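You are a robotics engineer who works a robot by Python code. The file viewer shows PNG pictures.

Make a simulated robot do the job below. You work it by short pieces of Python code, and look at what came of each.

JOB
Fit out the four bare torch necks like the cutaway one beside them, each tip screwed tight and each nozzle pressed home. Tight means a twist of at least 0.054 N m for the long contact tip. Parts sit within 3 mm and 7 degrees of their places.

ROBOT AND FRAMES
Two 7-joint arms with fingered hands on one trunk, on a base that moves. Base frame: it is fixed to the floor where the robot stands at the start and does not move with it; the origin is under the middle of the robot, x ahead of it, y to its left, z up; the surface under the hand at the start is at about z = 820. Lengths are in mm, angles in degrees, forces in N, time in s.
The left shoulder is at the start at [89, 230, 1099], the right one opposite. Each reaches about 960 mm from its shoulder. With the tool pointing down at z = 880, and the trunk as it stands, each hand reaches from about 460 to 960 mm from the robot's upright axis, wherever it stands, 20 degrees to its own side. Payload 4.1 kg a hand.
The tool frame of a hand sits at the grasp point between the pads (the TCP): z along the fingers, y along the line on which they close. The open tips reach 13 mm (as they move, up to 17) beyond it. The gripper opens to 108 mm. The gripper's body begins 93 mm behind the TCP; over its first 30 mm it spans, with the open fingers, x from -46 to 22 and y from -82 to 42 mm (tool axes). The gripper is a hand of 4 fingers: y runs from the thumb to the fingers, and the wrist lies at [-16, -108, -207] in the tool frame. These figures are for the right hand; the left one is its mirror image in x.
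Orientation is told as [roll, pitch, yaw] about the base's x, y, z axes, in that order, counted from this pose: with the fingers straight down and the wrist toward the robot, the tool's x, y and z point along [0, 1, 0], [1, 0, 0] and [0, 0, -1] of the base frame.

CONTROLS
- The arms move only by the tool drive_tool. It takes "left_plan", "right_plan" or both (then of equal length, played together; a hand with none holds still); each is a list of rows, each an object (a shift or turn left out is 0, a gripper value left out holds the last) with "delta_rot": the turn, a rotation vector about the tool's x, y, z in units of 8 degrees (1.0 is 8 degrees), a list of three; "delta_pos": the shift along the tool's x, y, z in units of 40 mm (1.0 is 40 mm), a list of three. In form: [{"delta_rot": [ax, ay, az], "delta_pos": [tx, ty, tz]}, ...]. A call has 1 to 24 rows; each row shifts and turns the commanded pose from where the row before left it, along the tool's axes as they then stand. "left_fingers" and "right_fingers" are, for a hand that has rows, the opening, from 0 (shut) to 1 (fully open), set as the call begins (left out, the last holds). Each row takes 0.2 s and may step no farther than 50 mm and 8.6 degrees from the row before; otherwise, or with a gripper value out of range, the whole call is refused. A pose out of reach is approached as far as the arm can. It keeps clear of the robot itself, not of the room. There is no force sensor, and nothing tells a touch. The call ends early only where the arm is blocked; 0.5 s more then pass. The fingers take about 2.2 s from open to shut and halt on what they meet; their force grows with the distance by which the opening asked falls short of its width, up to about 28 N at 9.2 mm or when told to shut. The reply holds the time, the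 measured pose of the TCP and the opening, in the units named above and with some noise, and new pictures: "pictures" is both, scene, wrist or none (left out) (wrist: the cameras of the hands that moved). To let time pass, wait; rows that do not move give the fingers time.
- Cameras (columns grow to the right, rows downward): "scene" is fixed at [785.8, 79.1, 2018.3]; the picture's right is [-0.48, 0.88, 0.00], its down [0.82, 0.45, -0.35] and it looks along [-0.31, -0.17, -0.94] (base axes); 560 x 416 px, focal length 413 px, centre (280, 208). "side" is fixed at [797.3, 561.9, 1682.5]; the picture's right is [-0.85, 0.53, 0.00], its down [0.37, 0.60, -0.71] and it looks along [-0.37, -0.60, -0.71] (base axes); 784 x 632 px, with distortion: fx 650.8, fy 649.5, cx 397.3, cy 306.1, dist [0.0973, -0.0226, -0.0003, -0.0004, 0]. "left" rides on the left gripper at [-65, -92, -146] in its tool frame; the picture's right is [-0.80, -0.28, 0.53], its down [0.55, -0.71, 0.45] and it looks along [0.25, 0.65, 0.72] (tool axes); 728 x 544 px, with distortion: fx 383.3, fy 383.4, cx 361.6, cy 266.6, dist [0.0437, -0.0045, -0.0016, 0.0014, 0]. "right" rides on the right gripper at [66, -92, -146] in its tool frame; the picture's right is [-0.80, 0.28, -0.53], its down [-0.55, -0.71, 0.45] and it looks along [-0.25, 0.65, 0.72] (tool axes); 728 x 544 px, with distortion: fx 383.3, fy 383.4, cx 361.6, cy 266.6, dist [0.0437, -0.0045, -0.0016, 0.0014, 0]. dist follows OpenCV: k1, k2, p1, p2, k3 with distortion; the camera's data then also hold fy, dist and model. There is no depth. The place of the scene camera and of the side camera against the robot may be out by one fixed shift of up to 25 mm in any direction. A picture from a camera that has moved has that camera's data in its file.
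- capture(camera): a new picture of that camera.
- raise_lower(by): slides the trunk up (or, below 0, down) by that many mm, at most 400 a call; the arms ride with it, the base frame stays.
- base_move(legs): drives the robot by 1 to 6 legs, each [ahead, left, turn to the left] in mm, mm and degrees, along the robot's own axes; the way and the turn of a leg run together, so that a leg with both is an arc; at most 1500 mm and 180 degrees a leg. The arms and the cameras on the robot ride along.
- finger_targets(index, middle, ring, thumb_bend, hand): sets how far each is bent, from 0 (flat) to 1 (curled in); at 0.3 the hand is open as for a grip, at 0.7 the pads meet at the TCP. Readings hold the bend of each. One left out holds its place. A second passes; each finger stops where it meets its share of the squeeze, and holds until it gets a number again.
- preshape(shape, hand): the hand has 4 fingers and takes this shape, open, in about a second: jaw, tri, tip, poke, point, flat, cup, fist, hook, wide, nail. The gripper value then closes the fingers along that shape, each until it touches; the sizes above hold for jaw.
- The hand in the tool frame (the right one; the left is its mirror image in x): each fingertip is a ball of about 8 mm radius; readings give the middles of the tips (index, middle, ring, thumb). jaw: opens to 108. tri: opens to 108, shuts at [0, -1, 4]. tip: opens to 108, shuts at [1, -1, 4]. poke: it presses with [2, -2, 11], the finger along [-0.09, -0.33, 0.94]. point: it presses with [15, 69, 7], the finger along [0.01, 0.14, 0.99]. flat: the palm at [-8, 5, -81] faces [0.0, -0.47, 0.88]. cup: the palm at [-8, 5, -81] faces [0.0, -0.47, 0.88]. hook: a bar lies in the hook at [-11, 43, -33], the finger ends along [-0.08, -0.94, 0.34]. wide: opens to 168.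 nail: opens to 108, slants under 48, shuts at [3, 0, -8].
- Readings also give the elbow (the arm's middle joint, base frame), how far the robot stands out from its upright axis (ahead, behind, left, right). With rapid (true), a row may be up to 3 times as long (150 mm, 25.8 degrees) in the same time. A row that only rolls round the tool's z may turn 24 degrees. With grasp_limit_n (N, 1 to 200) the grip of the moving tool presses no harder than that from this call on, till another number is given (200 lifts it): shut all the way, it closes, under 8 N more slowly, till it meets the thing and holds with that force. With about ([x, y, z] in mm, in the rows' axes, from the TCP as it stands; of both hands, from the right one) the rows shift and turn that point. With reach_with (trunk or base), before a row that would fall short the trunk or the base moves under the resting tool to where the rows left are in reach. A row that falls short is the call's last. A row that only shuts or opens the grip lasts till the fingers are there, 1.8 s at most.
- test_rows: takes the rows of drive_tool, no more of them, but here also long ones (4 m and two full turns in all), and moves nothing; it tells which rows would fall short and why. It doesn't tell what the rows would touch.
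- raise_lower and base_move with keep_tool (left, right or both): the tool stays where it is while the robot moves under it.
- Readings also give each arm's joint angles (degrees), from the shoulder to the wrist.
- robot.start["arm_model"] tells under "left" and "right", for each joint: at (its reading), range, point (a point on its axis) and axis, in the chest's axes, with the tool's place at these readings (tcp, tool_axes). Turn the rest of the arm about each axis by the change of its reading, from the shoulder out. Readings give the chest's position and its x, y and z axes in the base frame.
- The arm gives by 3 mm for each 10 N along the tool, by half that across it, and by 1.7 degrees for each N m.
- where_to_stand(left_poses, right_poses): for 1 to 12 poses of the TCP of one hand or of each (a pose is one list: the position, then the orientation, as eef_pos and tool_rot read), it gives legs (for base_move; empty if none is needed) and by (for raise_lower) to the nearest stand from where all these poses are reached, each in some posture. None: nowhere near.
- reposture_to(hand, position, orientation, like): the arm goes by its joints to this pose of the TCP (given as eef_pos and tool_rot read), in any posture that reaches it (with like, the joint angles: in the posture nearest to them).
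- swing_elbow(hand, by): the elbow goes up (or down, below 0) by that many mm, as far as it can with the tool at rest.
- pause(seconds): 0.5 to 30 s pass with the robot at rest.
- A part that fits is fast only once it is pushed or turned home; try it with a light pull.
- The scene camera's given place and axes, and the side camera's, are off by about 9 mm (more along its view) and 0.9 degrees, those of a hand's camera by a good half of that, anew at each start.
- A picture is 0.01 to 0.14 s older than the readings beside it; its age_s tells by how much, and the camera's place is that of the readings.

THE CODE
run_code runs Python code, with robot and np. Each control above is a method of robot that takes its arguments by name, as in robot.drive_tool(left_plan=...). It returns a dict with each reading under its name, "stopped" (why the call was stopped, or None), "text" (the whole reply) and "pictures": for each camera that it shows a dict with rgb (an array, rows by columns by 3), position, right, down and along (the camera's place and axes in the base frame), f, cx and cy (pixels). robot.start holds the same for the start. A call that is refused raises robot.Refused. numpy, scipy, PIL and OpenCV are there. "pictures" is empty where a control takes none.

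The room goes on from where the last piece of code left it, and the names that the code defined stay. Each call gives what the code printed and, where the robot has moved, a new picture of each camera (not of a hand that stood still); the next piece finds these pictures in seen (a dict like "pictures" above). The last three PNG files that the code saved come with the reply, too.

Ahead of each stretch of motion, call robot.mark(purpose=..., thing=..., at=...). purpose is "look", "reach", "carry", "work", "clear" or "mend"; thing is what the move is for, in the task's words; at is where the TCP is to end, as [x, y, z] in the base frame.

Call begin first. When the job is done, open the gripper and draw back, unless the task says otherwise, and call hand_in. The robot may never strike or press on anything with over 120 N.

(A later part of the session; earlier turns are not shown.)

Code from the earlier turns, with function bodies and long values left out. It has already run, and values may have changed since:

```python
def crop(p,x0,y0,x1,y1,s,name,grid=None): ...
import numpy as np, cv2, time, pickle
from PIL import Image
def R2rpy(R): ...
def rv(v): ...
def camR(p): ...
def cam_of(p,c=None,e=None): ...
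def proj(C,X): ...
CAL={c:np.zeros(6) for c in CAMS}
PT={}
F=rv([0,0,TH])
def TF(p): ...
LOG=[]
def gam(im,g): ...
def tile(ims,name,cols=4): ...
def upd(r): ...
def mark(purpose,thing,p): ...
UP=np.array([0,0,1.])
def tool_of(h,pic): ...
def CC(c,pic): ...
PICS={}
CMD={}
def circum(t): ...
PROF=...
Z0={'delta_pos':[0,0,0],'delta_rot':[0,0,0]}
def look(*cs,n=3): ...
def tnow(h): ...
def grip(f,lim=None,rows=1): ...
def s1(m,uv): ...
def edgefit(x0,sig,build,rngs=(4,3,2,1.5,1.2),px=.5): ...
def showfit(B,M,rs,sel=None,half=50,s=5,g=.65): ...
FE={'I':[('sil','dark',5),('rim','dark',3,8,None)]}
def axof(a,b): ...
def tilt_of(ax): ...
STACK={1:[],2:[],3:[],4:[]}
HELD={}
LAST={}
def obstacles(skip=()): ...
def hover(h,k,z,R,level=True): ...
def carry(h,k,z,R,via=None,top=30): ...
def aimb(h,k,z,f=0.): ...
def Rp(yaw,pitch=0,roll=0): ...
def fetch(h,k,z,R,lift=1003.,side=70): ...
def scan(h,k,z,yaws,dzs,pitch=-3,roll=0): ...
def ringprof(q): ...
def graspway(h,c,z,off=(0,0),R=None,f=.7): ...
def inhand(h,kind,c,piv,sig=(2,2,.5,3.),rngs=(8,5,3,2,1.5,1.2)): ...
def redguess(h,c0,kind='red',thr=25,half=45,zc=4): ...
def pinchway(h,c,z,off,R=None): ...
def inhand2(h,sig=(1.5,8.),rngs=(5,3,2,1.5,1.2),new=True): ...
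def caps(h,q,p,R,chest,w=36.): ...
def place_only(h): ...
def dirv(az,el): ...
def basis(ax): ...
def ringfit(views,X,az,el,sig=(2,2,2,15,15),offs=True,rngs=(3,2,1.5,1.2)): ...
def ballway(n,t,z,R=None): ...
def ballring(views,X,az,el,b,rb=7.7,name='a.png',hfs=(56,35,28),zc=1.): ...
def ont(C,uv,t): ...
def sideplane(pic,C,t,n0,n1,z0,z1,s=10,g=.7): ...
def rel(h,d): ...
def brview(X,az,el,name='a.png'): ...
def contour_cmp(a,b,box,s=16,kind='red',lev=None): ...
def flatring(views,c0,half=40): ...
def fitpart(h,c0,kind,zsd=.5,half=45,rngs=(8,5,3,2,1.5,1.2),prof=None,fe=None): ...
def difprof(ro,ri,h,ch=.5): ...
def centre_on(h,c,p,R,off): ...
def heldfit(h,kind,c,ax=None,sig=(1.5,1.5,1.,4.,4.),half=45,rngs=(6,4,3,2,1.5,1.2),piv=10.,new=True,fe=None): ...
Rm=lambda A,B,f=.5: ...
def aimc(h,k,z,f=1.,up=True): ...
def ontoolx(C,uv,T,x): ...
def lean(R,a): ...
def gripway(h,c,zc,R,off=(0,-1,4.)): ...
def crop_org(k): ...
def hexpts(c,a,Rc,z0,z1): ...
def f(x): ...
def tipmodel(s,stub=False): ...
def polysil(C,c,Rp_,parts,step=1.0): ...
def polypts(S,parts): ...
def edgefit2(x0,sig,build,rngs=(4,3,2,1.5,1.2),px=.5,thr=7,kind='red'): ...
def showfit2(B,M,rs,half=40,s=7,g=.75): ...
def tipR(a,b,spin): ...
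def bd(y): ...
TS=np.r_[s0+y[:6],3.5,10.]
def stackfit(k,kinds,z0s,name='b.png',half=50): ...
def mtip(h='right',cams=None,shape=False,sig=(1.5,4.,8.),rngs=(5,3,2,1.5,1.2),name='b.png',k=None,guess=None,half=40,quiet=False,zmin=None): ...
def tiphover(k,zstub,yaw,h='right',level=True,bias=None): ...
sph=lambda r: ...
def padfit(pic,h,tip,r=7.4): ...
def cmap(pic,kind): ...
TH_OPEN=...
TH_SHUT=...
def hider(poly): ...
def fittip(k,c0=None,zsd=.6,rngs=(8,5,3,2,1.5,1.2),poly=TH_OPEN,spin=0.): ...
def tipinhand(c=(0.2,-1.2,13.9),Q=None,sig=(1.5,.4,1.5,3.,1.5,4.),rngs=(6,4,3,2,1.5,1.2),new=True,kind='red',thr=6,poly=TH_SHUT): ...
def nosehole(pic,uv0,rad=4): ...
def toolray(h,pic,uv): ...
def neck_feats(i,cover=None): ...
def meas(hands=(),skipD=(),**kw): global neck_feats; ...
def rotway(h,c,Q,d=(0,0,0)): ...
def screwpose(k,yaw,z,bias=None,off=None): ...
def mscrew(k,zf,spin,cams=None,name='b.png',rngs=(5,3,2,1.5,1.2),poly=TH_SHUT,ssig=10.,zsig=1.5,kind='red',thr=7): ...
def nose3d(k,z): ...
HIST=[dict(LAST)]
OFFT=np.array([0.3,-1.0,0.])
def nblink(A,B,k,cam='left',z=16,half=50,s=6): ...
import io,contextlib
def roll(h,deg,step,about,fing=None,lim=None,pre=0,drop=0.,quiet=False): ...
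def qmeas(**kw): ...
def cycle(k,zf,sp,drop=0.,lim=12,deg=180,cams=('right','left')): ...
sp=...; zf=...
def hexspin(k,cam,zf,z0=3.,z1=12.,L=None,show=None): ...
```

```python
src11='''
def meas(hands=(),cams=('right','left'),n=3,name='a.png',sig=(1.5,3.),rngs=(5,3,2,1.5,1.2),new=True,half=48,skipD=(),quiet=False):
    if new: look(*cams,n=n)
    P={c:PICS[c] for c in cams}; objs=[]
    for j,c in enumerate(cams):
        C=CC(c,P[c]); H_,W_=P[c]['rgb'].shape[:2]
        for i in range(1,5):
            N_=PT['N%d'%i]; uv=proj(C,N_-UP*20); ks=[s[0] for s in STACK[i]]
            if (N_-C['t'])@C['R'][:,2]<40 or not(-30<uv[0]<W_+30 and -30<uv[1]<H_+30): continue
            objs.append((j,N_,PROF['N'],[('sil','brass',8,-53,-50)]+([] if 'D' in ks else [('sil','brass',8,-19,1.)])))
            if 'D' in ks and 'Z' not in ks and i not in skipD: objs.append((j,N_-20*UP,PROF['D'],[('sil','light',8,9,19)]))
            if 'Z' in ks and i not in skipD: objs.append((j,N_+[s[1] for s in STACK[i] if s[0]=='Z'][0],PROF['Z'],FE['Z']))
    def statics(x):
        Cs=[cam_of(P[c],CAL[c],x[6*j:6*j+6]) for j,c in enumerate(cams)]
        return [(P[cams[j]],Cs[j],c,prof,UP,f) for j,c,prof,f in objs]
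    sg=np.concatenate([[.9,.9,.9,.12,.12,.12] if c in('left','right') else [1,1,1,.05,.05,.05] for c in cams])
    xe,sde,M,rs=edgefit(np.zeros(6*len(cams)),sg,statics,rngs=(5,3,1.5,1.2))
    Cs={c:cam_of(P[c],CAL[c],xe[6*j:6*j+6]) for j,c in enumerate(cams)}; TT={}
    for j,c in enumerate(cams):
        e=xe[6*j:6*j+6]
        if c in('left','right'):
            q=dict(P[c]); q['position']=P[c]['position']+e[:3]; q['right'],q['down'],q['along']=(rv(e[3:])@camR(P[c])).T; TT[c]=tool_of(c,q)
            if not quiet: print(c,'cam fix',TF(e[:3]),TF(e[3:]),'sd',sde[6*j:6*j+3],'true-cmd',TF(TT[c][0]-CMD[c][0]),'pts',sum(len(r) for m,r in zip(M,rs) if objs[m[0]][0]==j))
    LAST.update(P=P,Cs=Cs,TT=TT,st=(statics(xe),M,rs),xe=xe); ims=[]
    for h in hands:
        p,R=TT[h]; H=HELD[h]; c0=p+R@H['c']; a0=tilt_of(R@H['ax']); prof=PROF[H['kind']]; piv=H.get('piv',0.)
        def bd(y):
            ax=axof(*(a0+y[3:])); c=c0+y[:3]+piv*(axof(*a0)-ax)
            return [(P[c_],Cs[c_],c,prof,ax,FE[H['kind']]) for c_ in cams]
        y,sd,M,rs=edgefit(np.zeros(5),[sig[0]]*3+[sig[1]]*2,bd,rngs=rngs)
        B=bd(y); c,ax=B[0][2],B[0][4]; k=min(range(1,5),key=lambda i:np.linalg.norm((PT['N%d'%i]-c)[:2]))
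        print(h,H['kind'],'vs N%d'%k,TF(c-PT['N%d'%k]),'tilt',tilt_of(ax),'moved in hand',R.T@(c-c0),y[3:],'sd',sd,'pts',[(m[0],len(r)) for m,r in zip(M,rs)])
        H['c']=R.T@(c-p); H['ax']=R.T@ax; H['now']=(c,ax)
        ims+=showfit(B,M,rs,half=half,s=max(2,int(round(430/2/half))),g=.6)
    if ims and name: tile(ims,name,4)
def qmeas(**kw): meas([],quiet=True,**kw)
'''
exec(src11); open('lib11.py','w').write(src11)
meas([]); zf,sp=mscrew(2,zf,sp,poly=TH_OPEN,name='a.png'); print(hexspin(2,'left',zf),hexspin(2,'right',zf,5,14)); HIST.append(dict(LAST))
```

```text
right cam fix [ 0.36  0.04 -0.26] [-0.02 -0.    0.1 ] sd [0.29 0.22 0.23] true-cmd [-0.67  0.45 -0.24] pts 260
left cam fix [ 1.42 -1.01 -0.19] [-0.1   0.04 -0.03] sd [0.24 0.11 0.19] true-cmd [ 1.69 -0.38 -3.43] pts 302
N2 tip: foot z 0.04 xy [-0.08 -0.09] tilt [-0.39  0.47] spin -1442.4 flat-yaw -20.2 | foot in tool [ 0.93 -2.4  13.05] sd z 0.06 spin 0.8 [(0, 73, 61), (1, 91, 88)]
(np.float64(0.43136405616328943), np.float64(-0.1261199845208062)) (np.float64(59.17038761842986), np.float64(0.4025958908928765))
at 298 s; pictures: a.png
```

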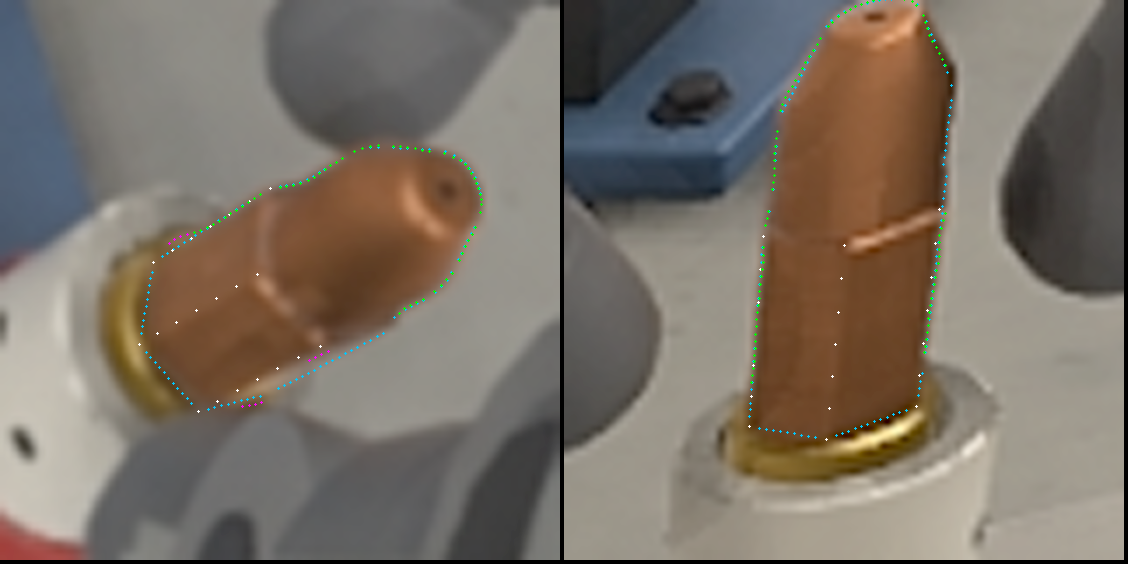

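```python
r=roll('right',-25,7,OFFT,fing=0,lim=200,pre=1)
qmeas(); zf,sp=mscrew(2,zf,sp-12,name='b.png',ssig=15); print(hexspin(2,'left',zf),hexspin(2,'right',zf,5,14)); HIST.append(dict(LAST))
tile(nblink(HIST[-2],HIST[-1],2)+nblink(HIST[-2],HIST[-1],2,'right'),'c.png',4)
```

```text
right yaw 22.7 err [-2.93  3.79  0.58] w 5.8 tips [2.2, 6.2, 2.6] [1.0, -10.1, 1.7] t 300.2
N2 tip: foot z -0.09 xy [ 0.16 -0.04] tilt [0.53 0.48] spin -1450.7 flat-yaw -3.5 | foot in tool [-3.64 -1.46 12.73] sd z 0.13 spin 11.3 [(0, 14, 8), (1, 40, 38)]
(np.float64(55.33103068234439), np.float64(-0.2028966133411114)) (np.float64(55.06979550038619), np.float64(0.0))
at 300 s; pictures: scene, right, side, b.png, c.png
```

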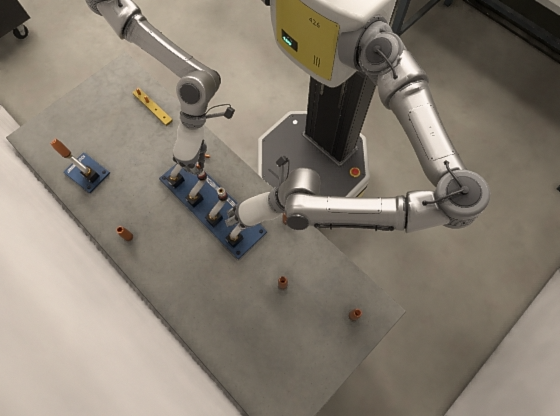

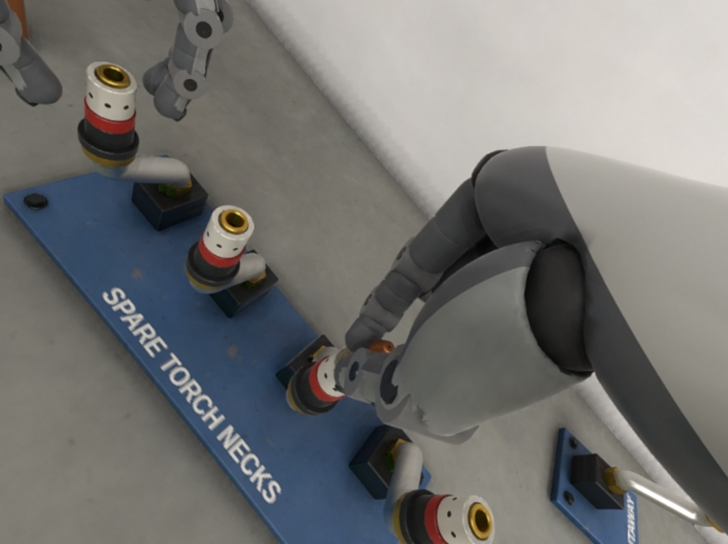

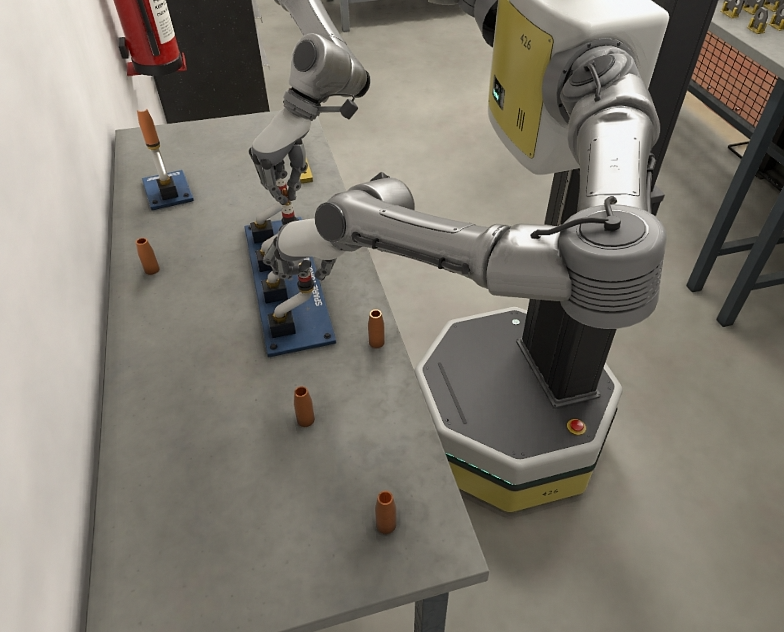

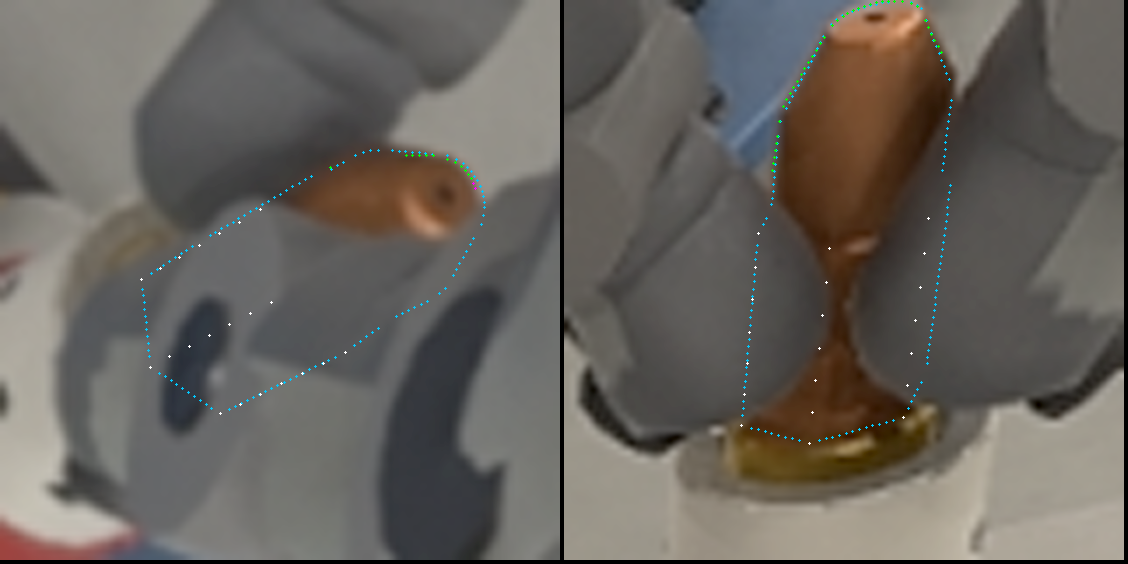

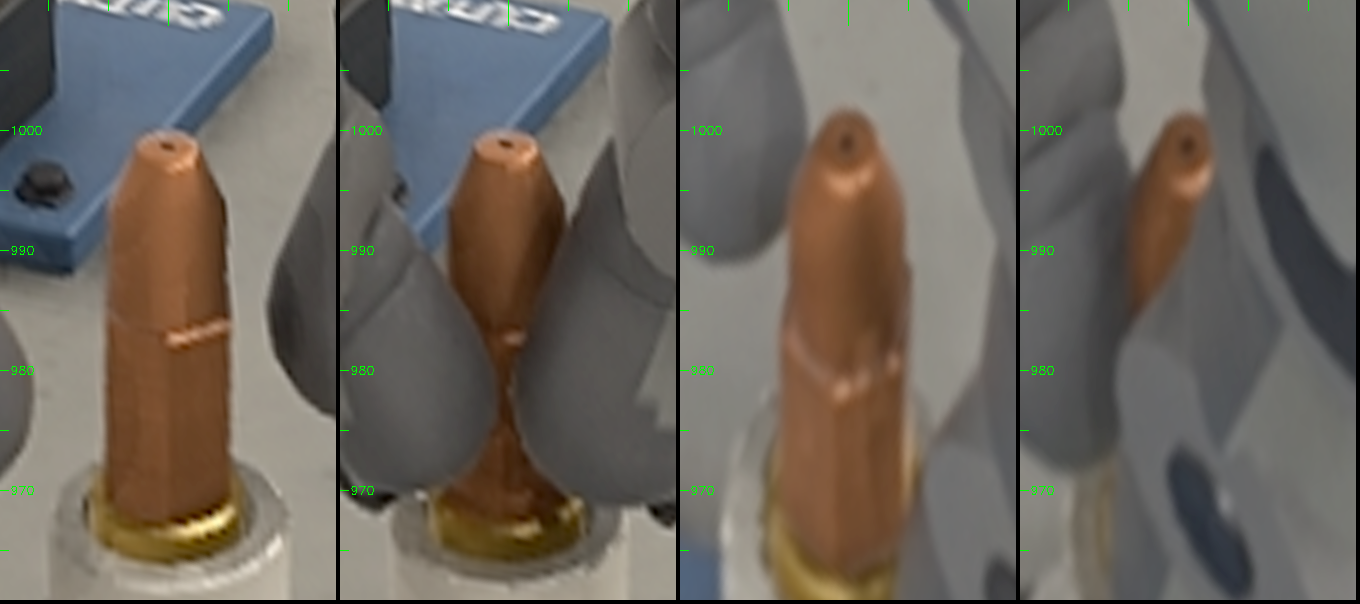

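```python
r=upd(robot.preshape(shape='tri',hand='right'))
r=roll('right',45,9,OFFT,fing=.2)
print(r['right_fingertips'])
meas([]); zf,sp=mscrew(2,zf,-1445,poly=TH_OPEN,name='a.png'); print(hexspin(2,'left',zf),hexspin(2,'right',zf,5,14)); HIST.append(dict(LAST))
```

```text
right yaw 67.6 err [ 0.01 -0.32  1.61] w 27.9 tips [9.4, 21.8, 3.7] [-1.4, -22.2, 2.5] t 302.8
[[9.4, 21.8, 3.7], [-9.7, 19.1, 4.8], [-27.1, -7.3, -59.2], [-1.4, -22.2, 2.5]]
right cam fix [-0.35  0.17 -1.65] [ 0.17  0.08 -0.01] sd [0.31 0.19 0.26] true-cmd [-0.53  0.26  0.  ] pts 277
left cam fix [ 1.52 -1.3  -0.56] [-0.12  0.05  0.  ] sd [0.24 0.12 0.19] true-cmd [ 1.52 -0.15 -3.33] pts 310
N2 tip: foot z -0.00 xy [ 0.21 -0.2 ] tilt [-0.15  0.31] spin -1443.6 flat-yaw 18.8 | foot in tool [ 1.24 -1.94 13.35] sd z 0.06 spin 0.7 [(0, 70, 70), (1, 109, 106)]
(np.float64(50.43251578490643), np.float64(0.2265724605984158)) (np.float64(0.2811212011468456), np.float64(-0.112864441341824))
at 303 s; pictures: scene, right, side, a.png
```

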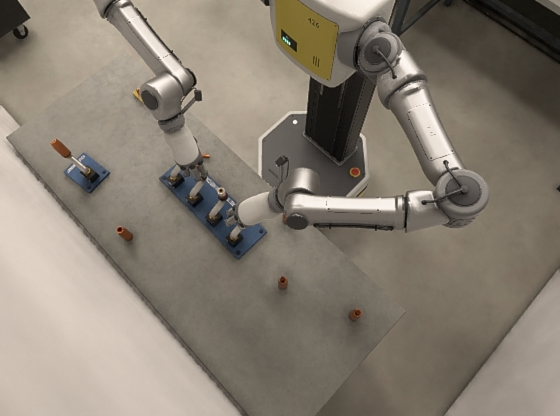

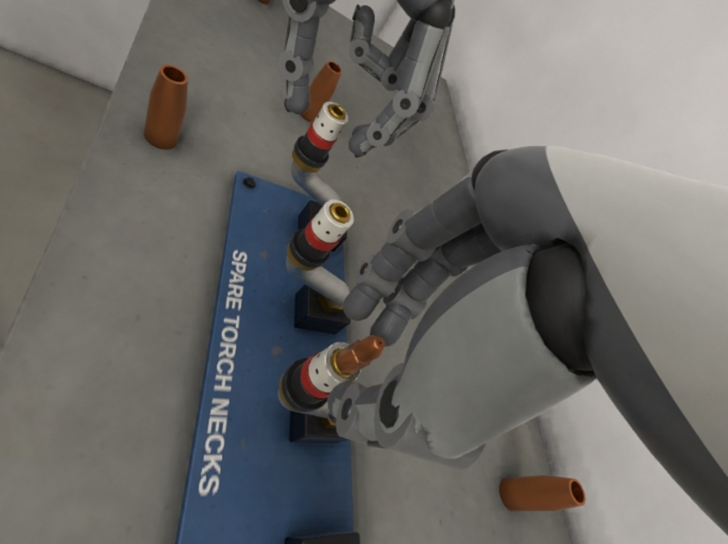

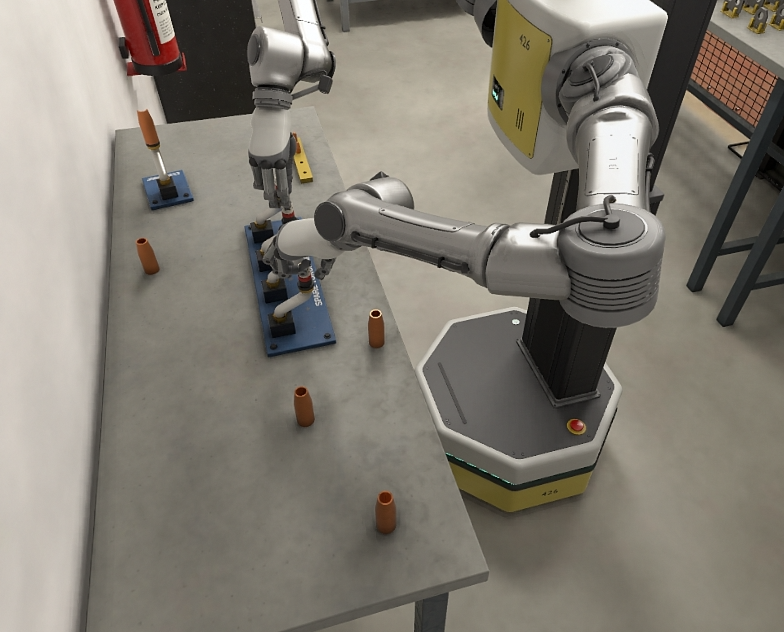

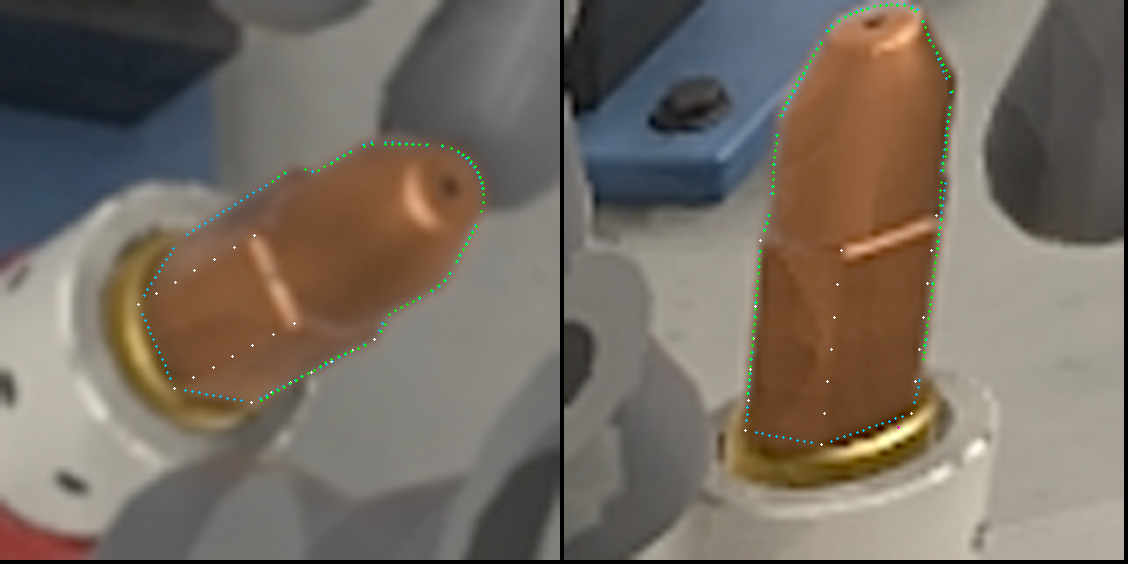

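```python
import inspect
look('right','left','side','scene',n=2)
Image.fromarray(PICS['right']['rgb'].astype(np.uint8)).save('a.png')
Image.fromarray(PICS['left']['rgb'].astype(np.uint8)).save('b.png')
Image.fromarray(PICS['side']['rgb'].astype(np.uint8)).save('c.png')
r=robot.pause(seconds=0.5) if False else None
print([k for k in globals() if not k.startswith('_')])
```

```text
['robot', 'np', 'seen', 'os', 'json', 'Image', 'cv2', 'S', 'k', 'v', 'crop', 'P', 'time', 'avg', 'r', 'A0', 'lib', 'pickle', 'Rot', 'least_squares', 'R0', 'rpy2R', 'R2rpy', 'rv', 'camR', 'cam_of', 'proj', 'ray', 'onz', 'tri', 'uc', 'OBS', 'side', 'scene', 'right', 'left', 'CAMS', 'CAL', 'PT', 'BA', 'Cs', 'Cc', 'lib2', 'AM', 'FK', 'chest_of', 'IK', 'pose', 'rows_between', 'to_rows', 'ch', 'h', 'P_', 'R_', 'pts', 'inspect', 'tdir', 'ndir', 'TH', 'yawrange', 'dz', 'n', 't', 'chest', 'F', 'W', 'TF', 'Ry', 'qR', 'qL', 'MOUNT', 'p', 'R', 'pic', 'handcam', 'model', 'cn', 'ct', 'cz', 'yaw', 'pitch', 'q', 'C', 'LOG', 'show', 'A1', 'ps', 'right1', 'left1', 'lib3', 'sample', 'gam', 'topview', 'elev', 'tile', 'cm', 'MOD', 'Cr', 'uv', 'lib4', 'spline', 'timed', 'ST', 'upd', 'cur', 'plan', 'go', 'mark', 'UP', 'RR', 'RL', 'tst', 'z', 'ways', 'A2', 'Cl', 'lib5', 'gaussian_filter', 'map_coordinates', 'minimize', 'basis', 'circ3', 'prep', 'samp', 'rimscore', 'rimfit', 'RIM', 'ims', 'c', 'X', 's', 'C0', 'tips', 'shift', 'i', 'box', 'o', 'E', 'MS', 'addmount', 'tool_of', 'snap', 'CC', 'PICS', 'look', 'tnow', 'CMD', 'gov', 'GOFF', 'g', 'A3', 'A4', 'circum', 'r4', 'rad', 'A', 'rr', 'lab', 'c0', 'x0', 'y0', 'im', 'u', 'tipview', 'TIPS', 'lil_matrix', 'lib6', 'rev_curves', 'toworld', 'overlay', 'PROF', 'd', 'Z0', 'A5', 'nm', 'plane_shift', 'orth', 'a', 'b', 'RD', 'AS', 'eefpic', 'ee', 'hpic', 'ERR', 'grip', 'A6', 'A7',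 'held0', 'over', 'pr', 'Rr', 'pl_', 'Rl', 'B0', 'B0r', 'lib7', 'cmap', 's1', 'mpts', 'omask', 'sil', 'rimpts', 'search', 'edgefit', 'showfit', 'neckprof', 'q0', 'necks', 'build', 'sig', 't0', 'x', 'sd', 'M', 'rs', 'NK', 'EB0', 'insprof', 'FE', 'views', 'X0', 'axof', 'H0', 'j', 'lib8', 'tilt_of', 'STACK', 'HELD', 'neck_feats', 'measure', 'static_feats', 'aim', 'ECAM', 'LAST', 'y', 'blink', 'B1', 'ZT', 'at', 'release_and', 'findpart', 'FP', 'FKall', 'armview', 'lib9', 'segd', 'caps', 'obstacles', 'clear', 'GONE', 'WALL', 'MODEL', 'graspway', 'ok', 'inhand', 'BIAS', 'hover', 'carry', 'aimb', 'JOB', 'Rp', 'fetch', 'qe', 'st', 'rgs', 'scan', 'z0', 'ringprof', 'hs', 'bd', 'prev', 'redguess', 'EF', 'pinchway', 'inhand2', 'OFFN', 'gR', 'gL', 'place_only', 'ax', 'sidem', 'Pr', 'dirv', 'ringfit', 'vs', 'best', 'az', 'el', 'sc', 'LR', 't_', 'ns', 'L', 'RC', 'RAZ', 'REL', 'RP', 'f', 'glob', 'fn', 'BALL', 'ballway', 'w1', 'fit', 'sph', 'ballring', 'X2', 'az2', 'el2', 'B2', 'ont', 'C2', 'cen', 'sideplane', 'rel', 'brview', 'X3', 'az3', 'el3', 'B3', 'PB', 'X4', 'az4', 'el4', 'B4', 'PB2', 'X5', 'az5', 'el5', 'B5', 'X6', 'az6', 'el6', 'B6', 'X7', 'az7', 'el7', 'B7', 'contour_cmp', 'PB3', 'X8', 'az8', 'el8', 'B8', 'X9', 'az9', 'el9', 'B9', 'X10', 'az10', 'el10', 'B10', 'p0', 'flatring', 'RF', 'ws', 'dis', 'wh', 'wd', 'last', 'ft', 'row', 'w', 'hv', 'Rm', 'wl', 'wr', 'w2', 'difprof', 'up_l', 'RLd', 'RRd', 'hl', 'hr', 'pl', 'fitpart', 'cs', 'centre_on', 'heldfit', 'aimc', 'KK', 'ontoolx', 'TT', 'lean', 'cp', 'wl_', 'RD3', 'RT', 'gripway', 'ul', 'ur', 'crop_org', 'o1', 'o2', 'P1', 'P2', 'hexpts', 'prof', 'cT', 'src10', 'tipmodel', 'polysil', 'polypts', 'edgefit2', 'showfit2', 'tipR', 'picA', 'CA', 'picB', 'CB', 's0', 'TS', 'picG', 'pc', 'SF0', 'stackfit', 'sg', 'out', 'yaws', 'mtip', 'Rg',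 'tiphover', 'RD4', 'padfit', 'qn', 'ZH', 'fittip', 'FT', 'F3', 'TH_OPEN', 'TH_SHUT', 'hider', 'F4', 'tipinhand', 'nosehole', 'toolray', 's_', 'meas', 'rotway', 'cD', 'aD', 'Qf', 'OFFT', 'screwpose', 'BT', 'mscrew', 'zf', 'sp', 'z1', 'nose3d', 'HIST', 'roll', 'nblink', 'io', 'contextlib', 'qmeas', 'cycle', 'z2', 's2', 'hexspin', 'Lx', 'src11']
at 303 s; pictures: a.png, b.png, c.png
```

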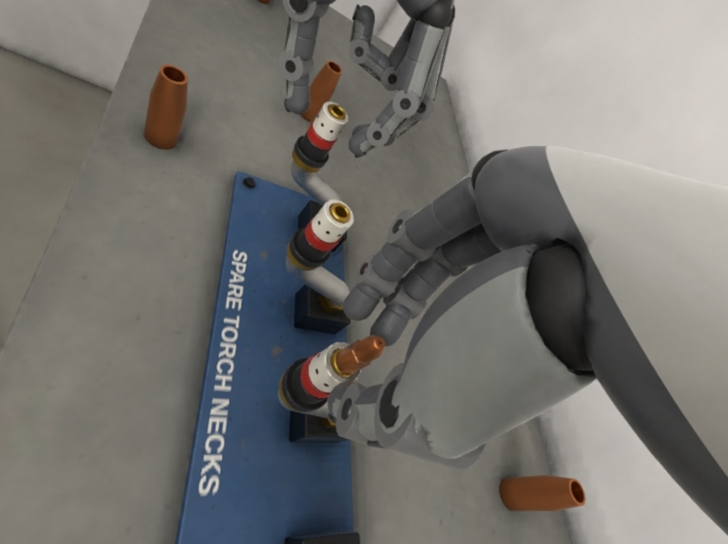

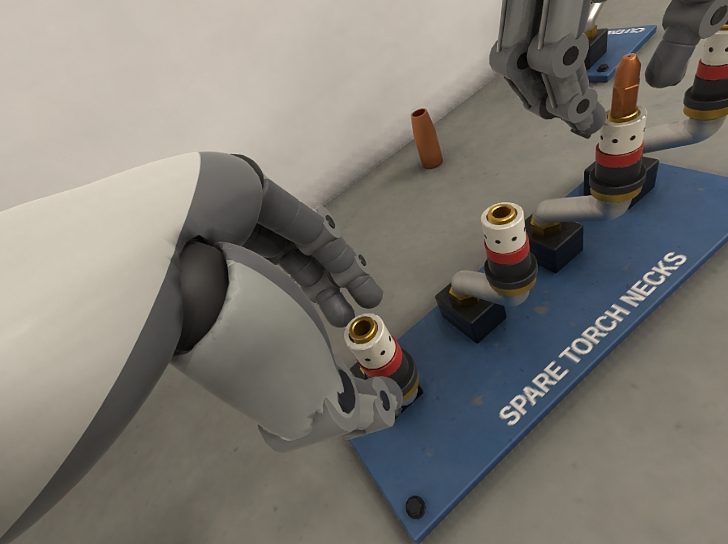

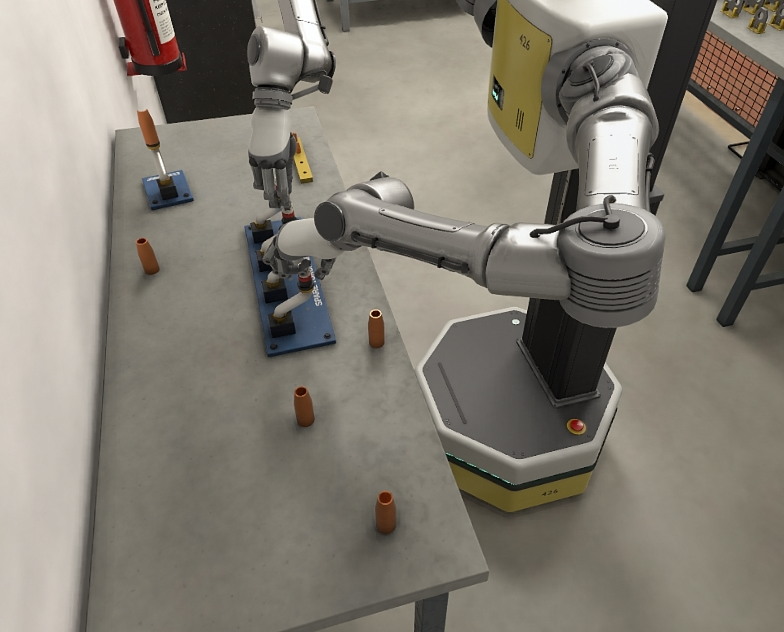

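```python
mark('work','contact tip',CMD['right'][0])
r=grip({'right':0},lim=15)
qmeas(); z2,s2=mscrew(2,zf,sp,name='b.png',poly=TH_SHUT)
c1=crop(LAST['P']['right'],300,270,460,430,4,None); c2=crop(LAST['P']['left'],550,20,710,180,4,None)
tile([gam(c1,0.7) if False else c1,c2],'a.png',2)
```

```text
right w 3.7 tips [[9.5, 7.6, 4.6], [-9.9, 2.8, 3.4], [-27.0, -7.1, -60.6], [0.8, -11.8, 3.6]] circum (array([ 1.16, -0.31]), np.float64(11.493344408145102)) err [-0.93 -0.87  1.02] t 304.3 None
N2 tip: foot z -0.03 xy [-0.   -0.16] tilt [-0.03  0.67] spin -1445.3 flat-yaw 17.1 | foot in tool [ 1.66 -2.05 13.14] sd z 0.07 spin 3.1 [(0, 34, 32), (1, 37, 33)]
at 304 s; pictures: scene, right, side, b.png, a.png
```

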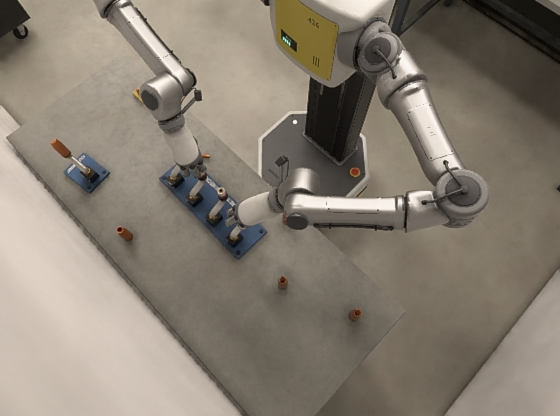

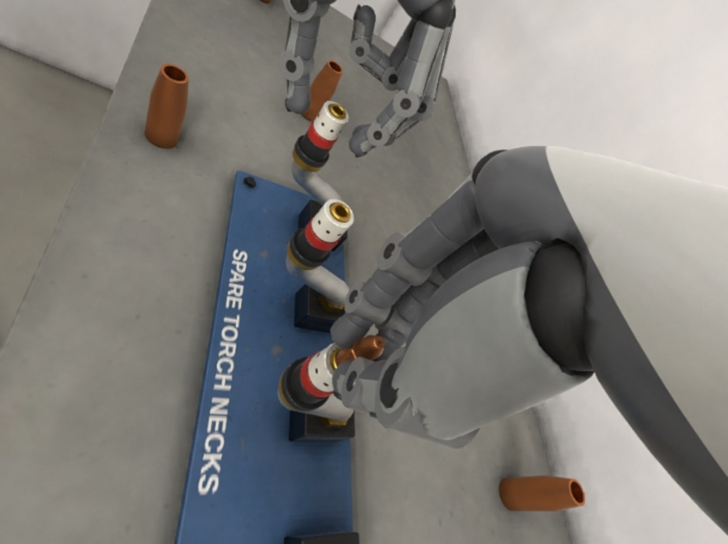

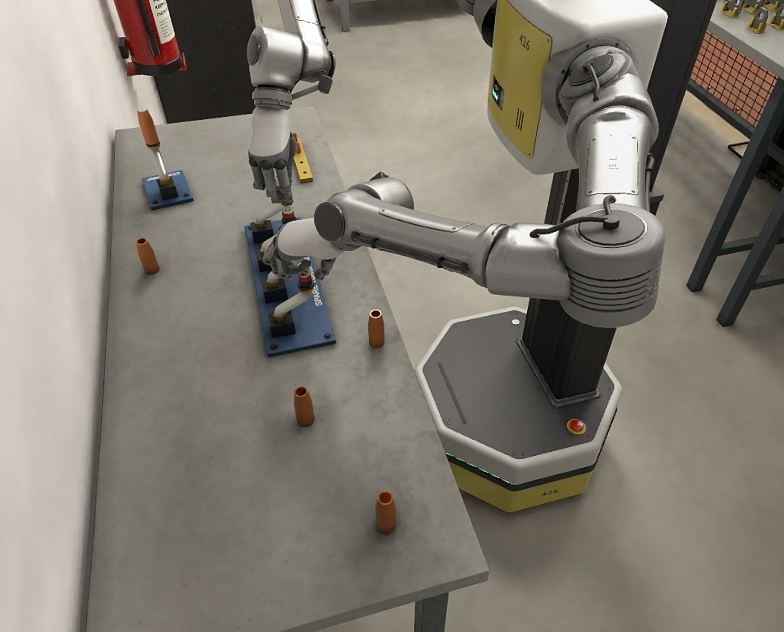

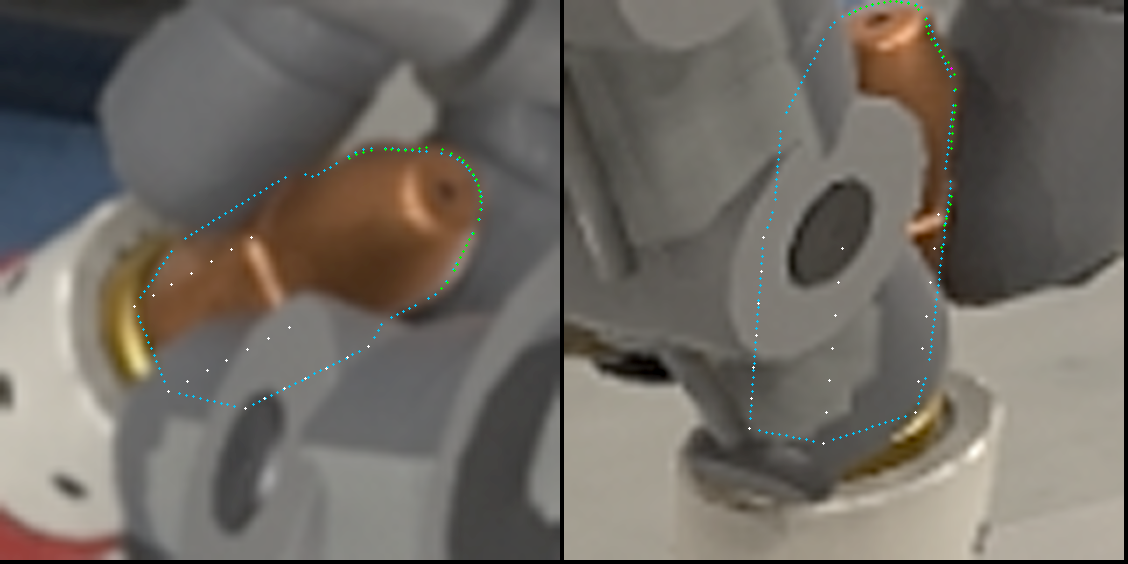

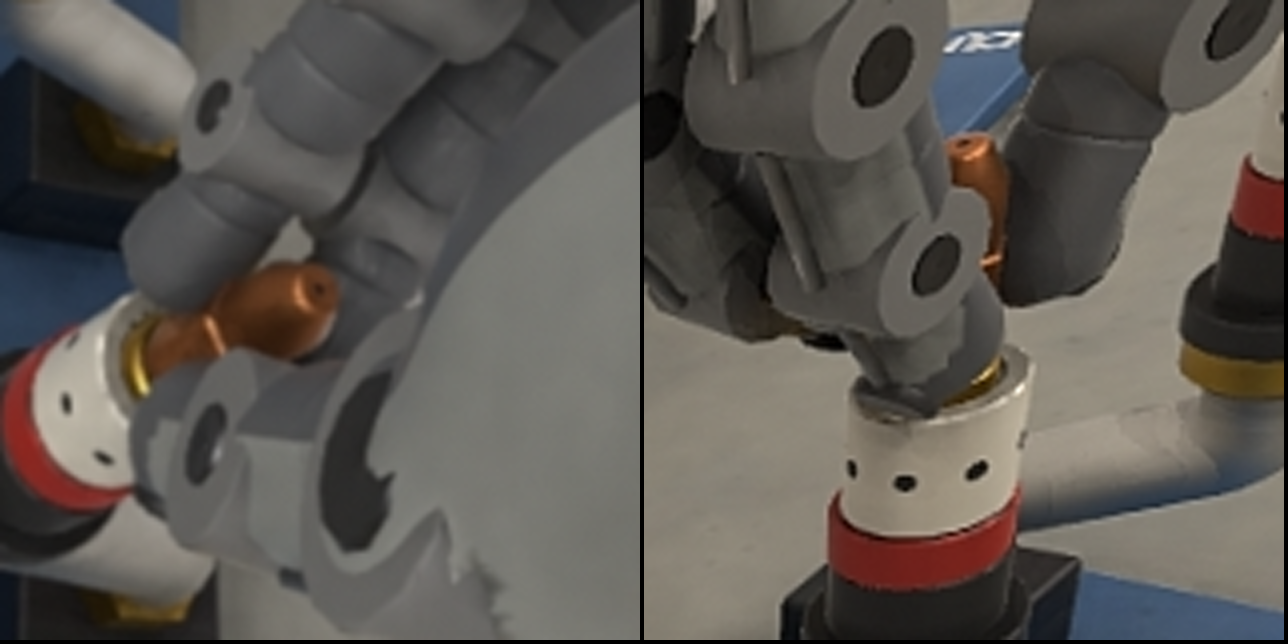

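```python
L0=dict(LAST)
r=roll('right',-36,6,np.array([1.2,-1.5,0]),fing=0,lim=200,pre=1)
print(r['right_fingertips'],circum(r['right_fingertips']))
qmeas(); z2,s2=mscrew(2,zf,sp,name='b.png',poly=TH_SHUT,ssig=20.)
c1=crop(LAST['P']['right'],300,270,460,430,4,None); c2=crop(LAST['P']['left'],550,20,710,180,4,None)
tile([c1,c2],'a.png',2)
print(hexspin(2,'left',0.),hexspin(2,'right',0.))
```

```text
right yaw 31.9 err [-6.04 -3.06  0.23] w 0.1 tips [8.8, -4.6, -0.2] [1.4, -6.2, 1.9] t 306.4
[[8.8, -4.6, -0.2], [-10.8, -9.9, -2.7], [-26.5, -4.4, -70.8], [1.4, -6.2, 1.9]] (array([  31.43, -127.19]), np.float64(124.66589205397412))
N2 tip: foot z 0.15 xy [0.03 0.01] tilt [0.01 0.  ] spin -1447.5 flat-yaw -9.4 | foot in tool [ 1.82  4.86 13.47] sd z 0.60 spin 6.0 [(1, 26, 26)]
(np.float64(56.91233591979831), np.float64(-0.5434214803907607)) (np.float64(8.092172698293325), np.float64(0.0))
at 306 s; pictures: scene, right, side, b.png, a.png
```

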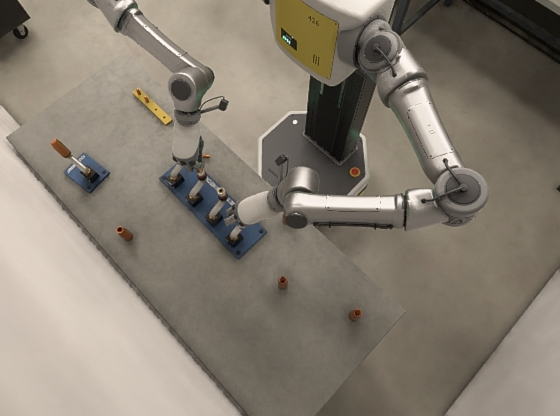

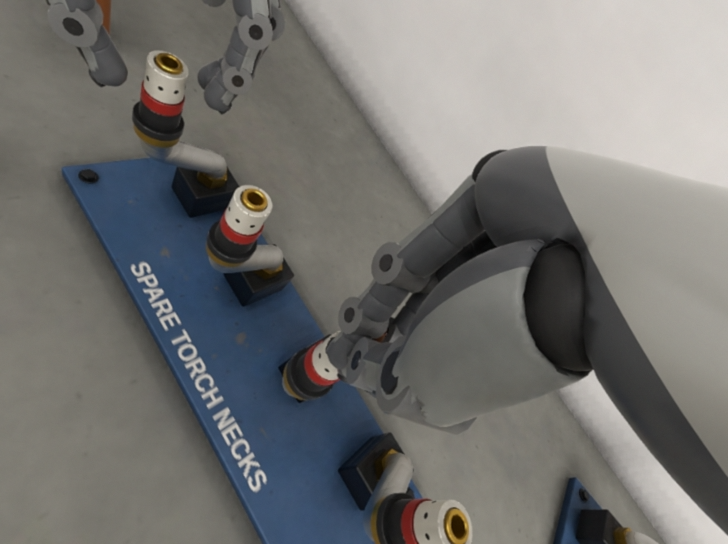

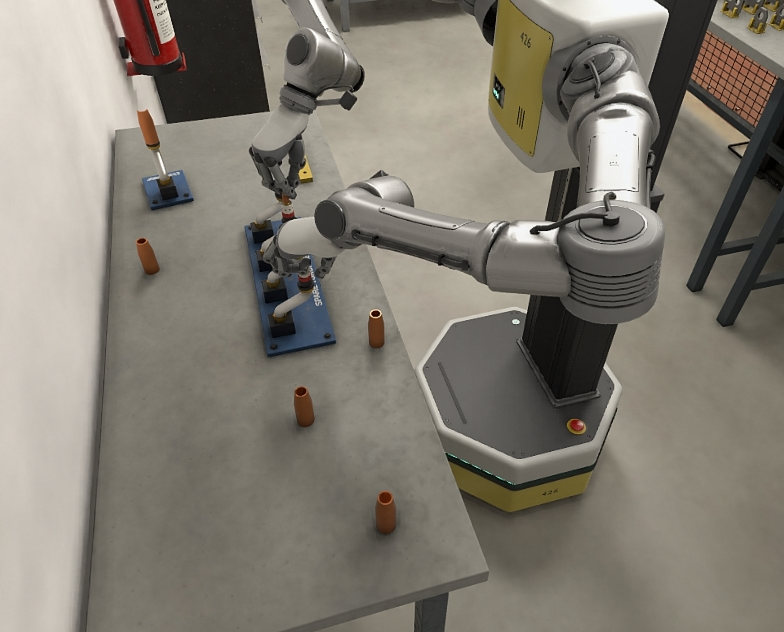

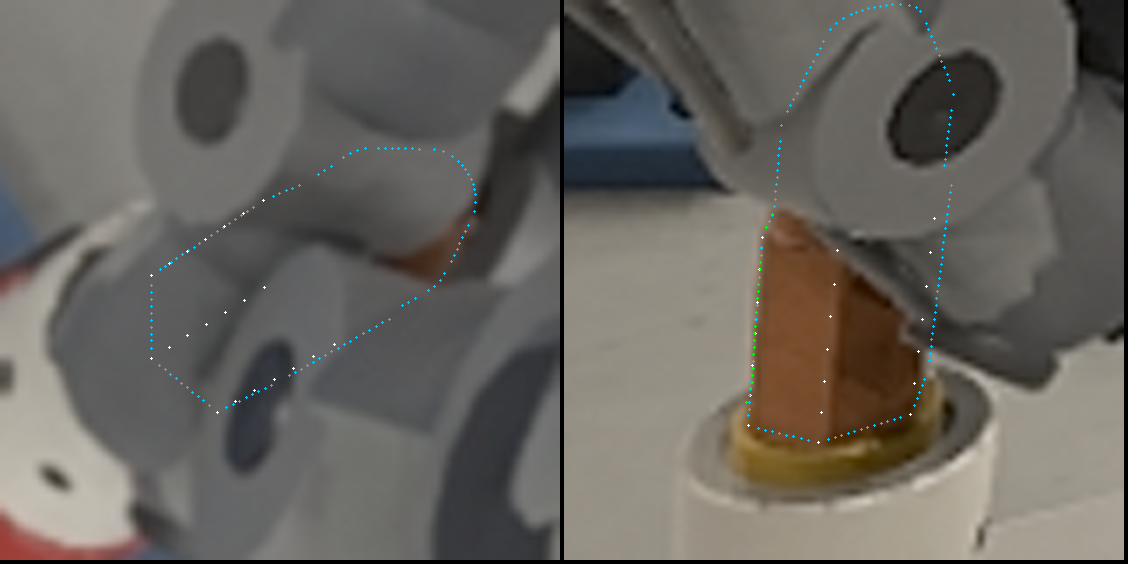

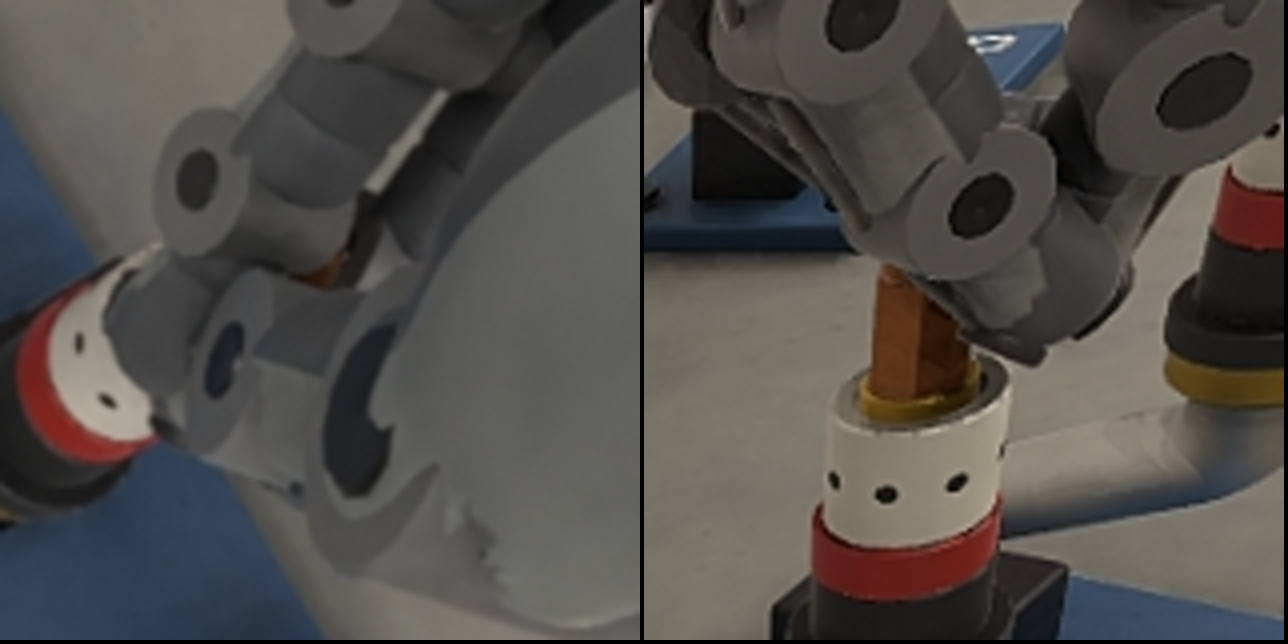

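```python
print({k:v for k,v in r.items() if k.startswith('right') })
p,R=LAST['TT']['right']
ims=[]
for cam,box in (('right',(280,250,460,430)),('left',(540,0,720,180))):
    im=crop(LAST['P'][cam],*box,4,None).astype(np.uint8).copy()
    for j,ft in enumerate(r['right_fingertips']):
        X=p+R@np.array(ft); uv=proj(LAST['Cs'][cam],X); d=np.linalg.norm(X-LAST['Cs'][cam]['t'])
        cv2.circle(im,(int((uv[0]-box[0]+.5)*4),int((uv[1]-box[1]+.5)*4)),int(4*8*383/d),[(255,0,0),(0,255,0),(0,0,255),(255,255,0)][j],1)
    ims.append(im)
tile(ims,'a.png',2)
for L in HIST:
    p_,R_=L['TT']['right']
    print('yaw %.1f'%R2rpy(F.T@R_)[2], [ (np.round(hexspin(2,c,0.,L=L),2)) for c in L['P']])
print(type(LOG),len(LOG)); print(type(LOG[-1]))
```

```text
{'right_eef_pos': [466.1, -376.0, 983.6], 'right_tool_rot': [0.6, 0.2, 15.4], 'right_grip_width': 0.1, 'right_shape': 'tri', 'right_bend': [0.73, 0.75, 1.0, 0.7], 'right_fingertips': [[8.8, -4.6, -0.2], [-10.8, -9.9, -2.7], [-26.5, -4.4, -70.8], [1.4, -6.2, 1.9]], 'right_joint angles': [90.7, 47.4, -93.7, 128.9, 46.2, -60.6, 85.0], 'right_elbow': [244.5, -735.1, 1272.2], "right joints allow a turn about the tool's z of": [100.0, -40.0]}
yaw -12.1 [array([44.25,  0.09]), array([56.45, -0.3 ])]
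yaw -12.0 [array([25.93,  0.12]), array([58.51, -0.34])]
yaw -12.0 [array([47.03,  0.08]), array([56.35, -0.27])]
yaw -12.1 [array([57.26, -0.11]), array([13.39, -0.27])]
yaw -12.3 [array([27.66,  0.08]), array([58.37, -0.39])]
yaw -12.2 [array([31.7 ,  0.06]), array([56.38, -0.38])]
yaw -12.6 [array([32.24,  0.07]), array([54.39, -0.32])]
yaw -12.2 [array([26.5 ,  0.06]), array([55.4 , -0.31])]
yaw -12.3 [array([42.78,  0.04]), array([54.44, -0.38])]
yaw -12.8 [array([28.5 ,  0.04]), array([52.38, -0.4 ])]
yaw -12.3 [array([29.7 ,  0.05]), array([ 0.51, -0.45])]
yaw 47.8 [array([58.17,  0.35]), array([ 0.43, -0.13])]
yaw 22.7 [array([55.07,  0.  ]), array([55.33, -0.21])]
yaw 67.6 [array([ 0.28, -0.1 ]), array([50.43,  0.23])]
<class 'list'> 137
<class 'dict'>
at 306 s; pictures: a.png
```

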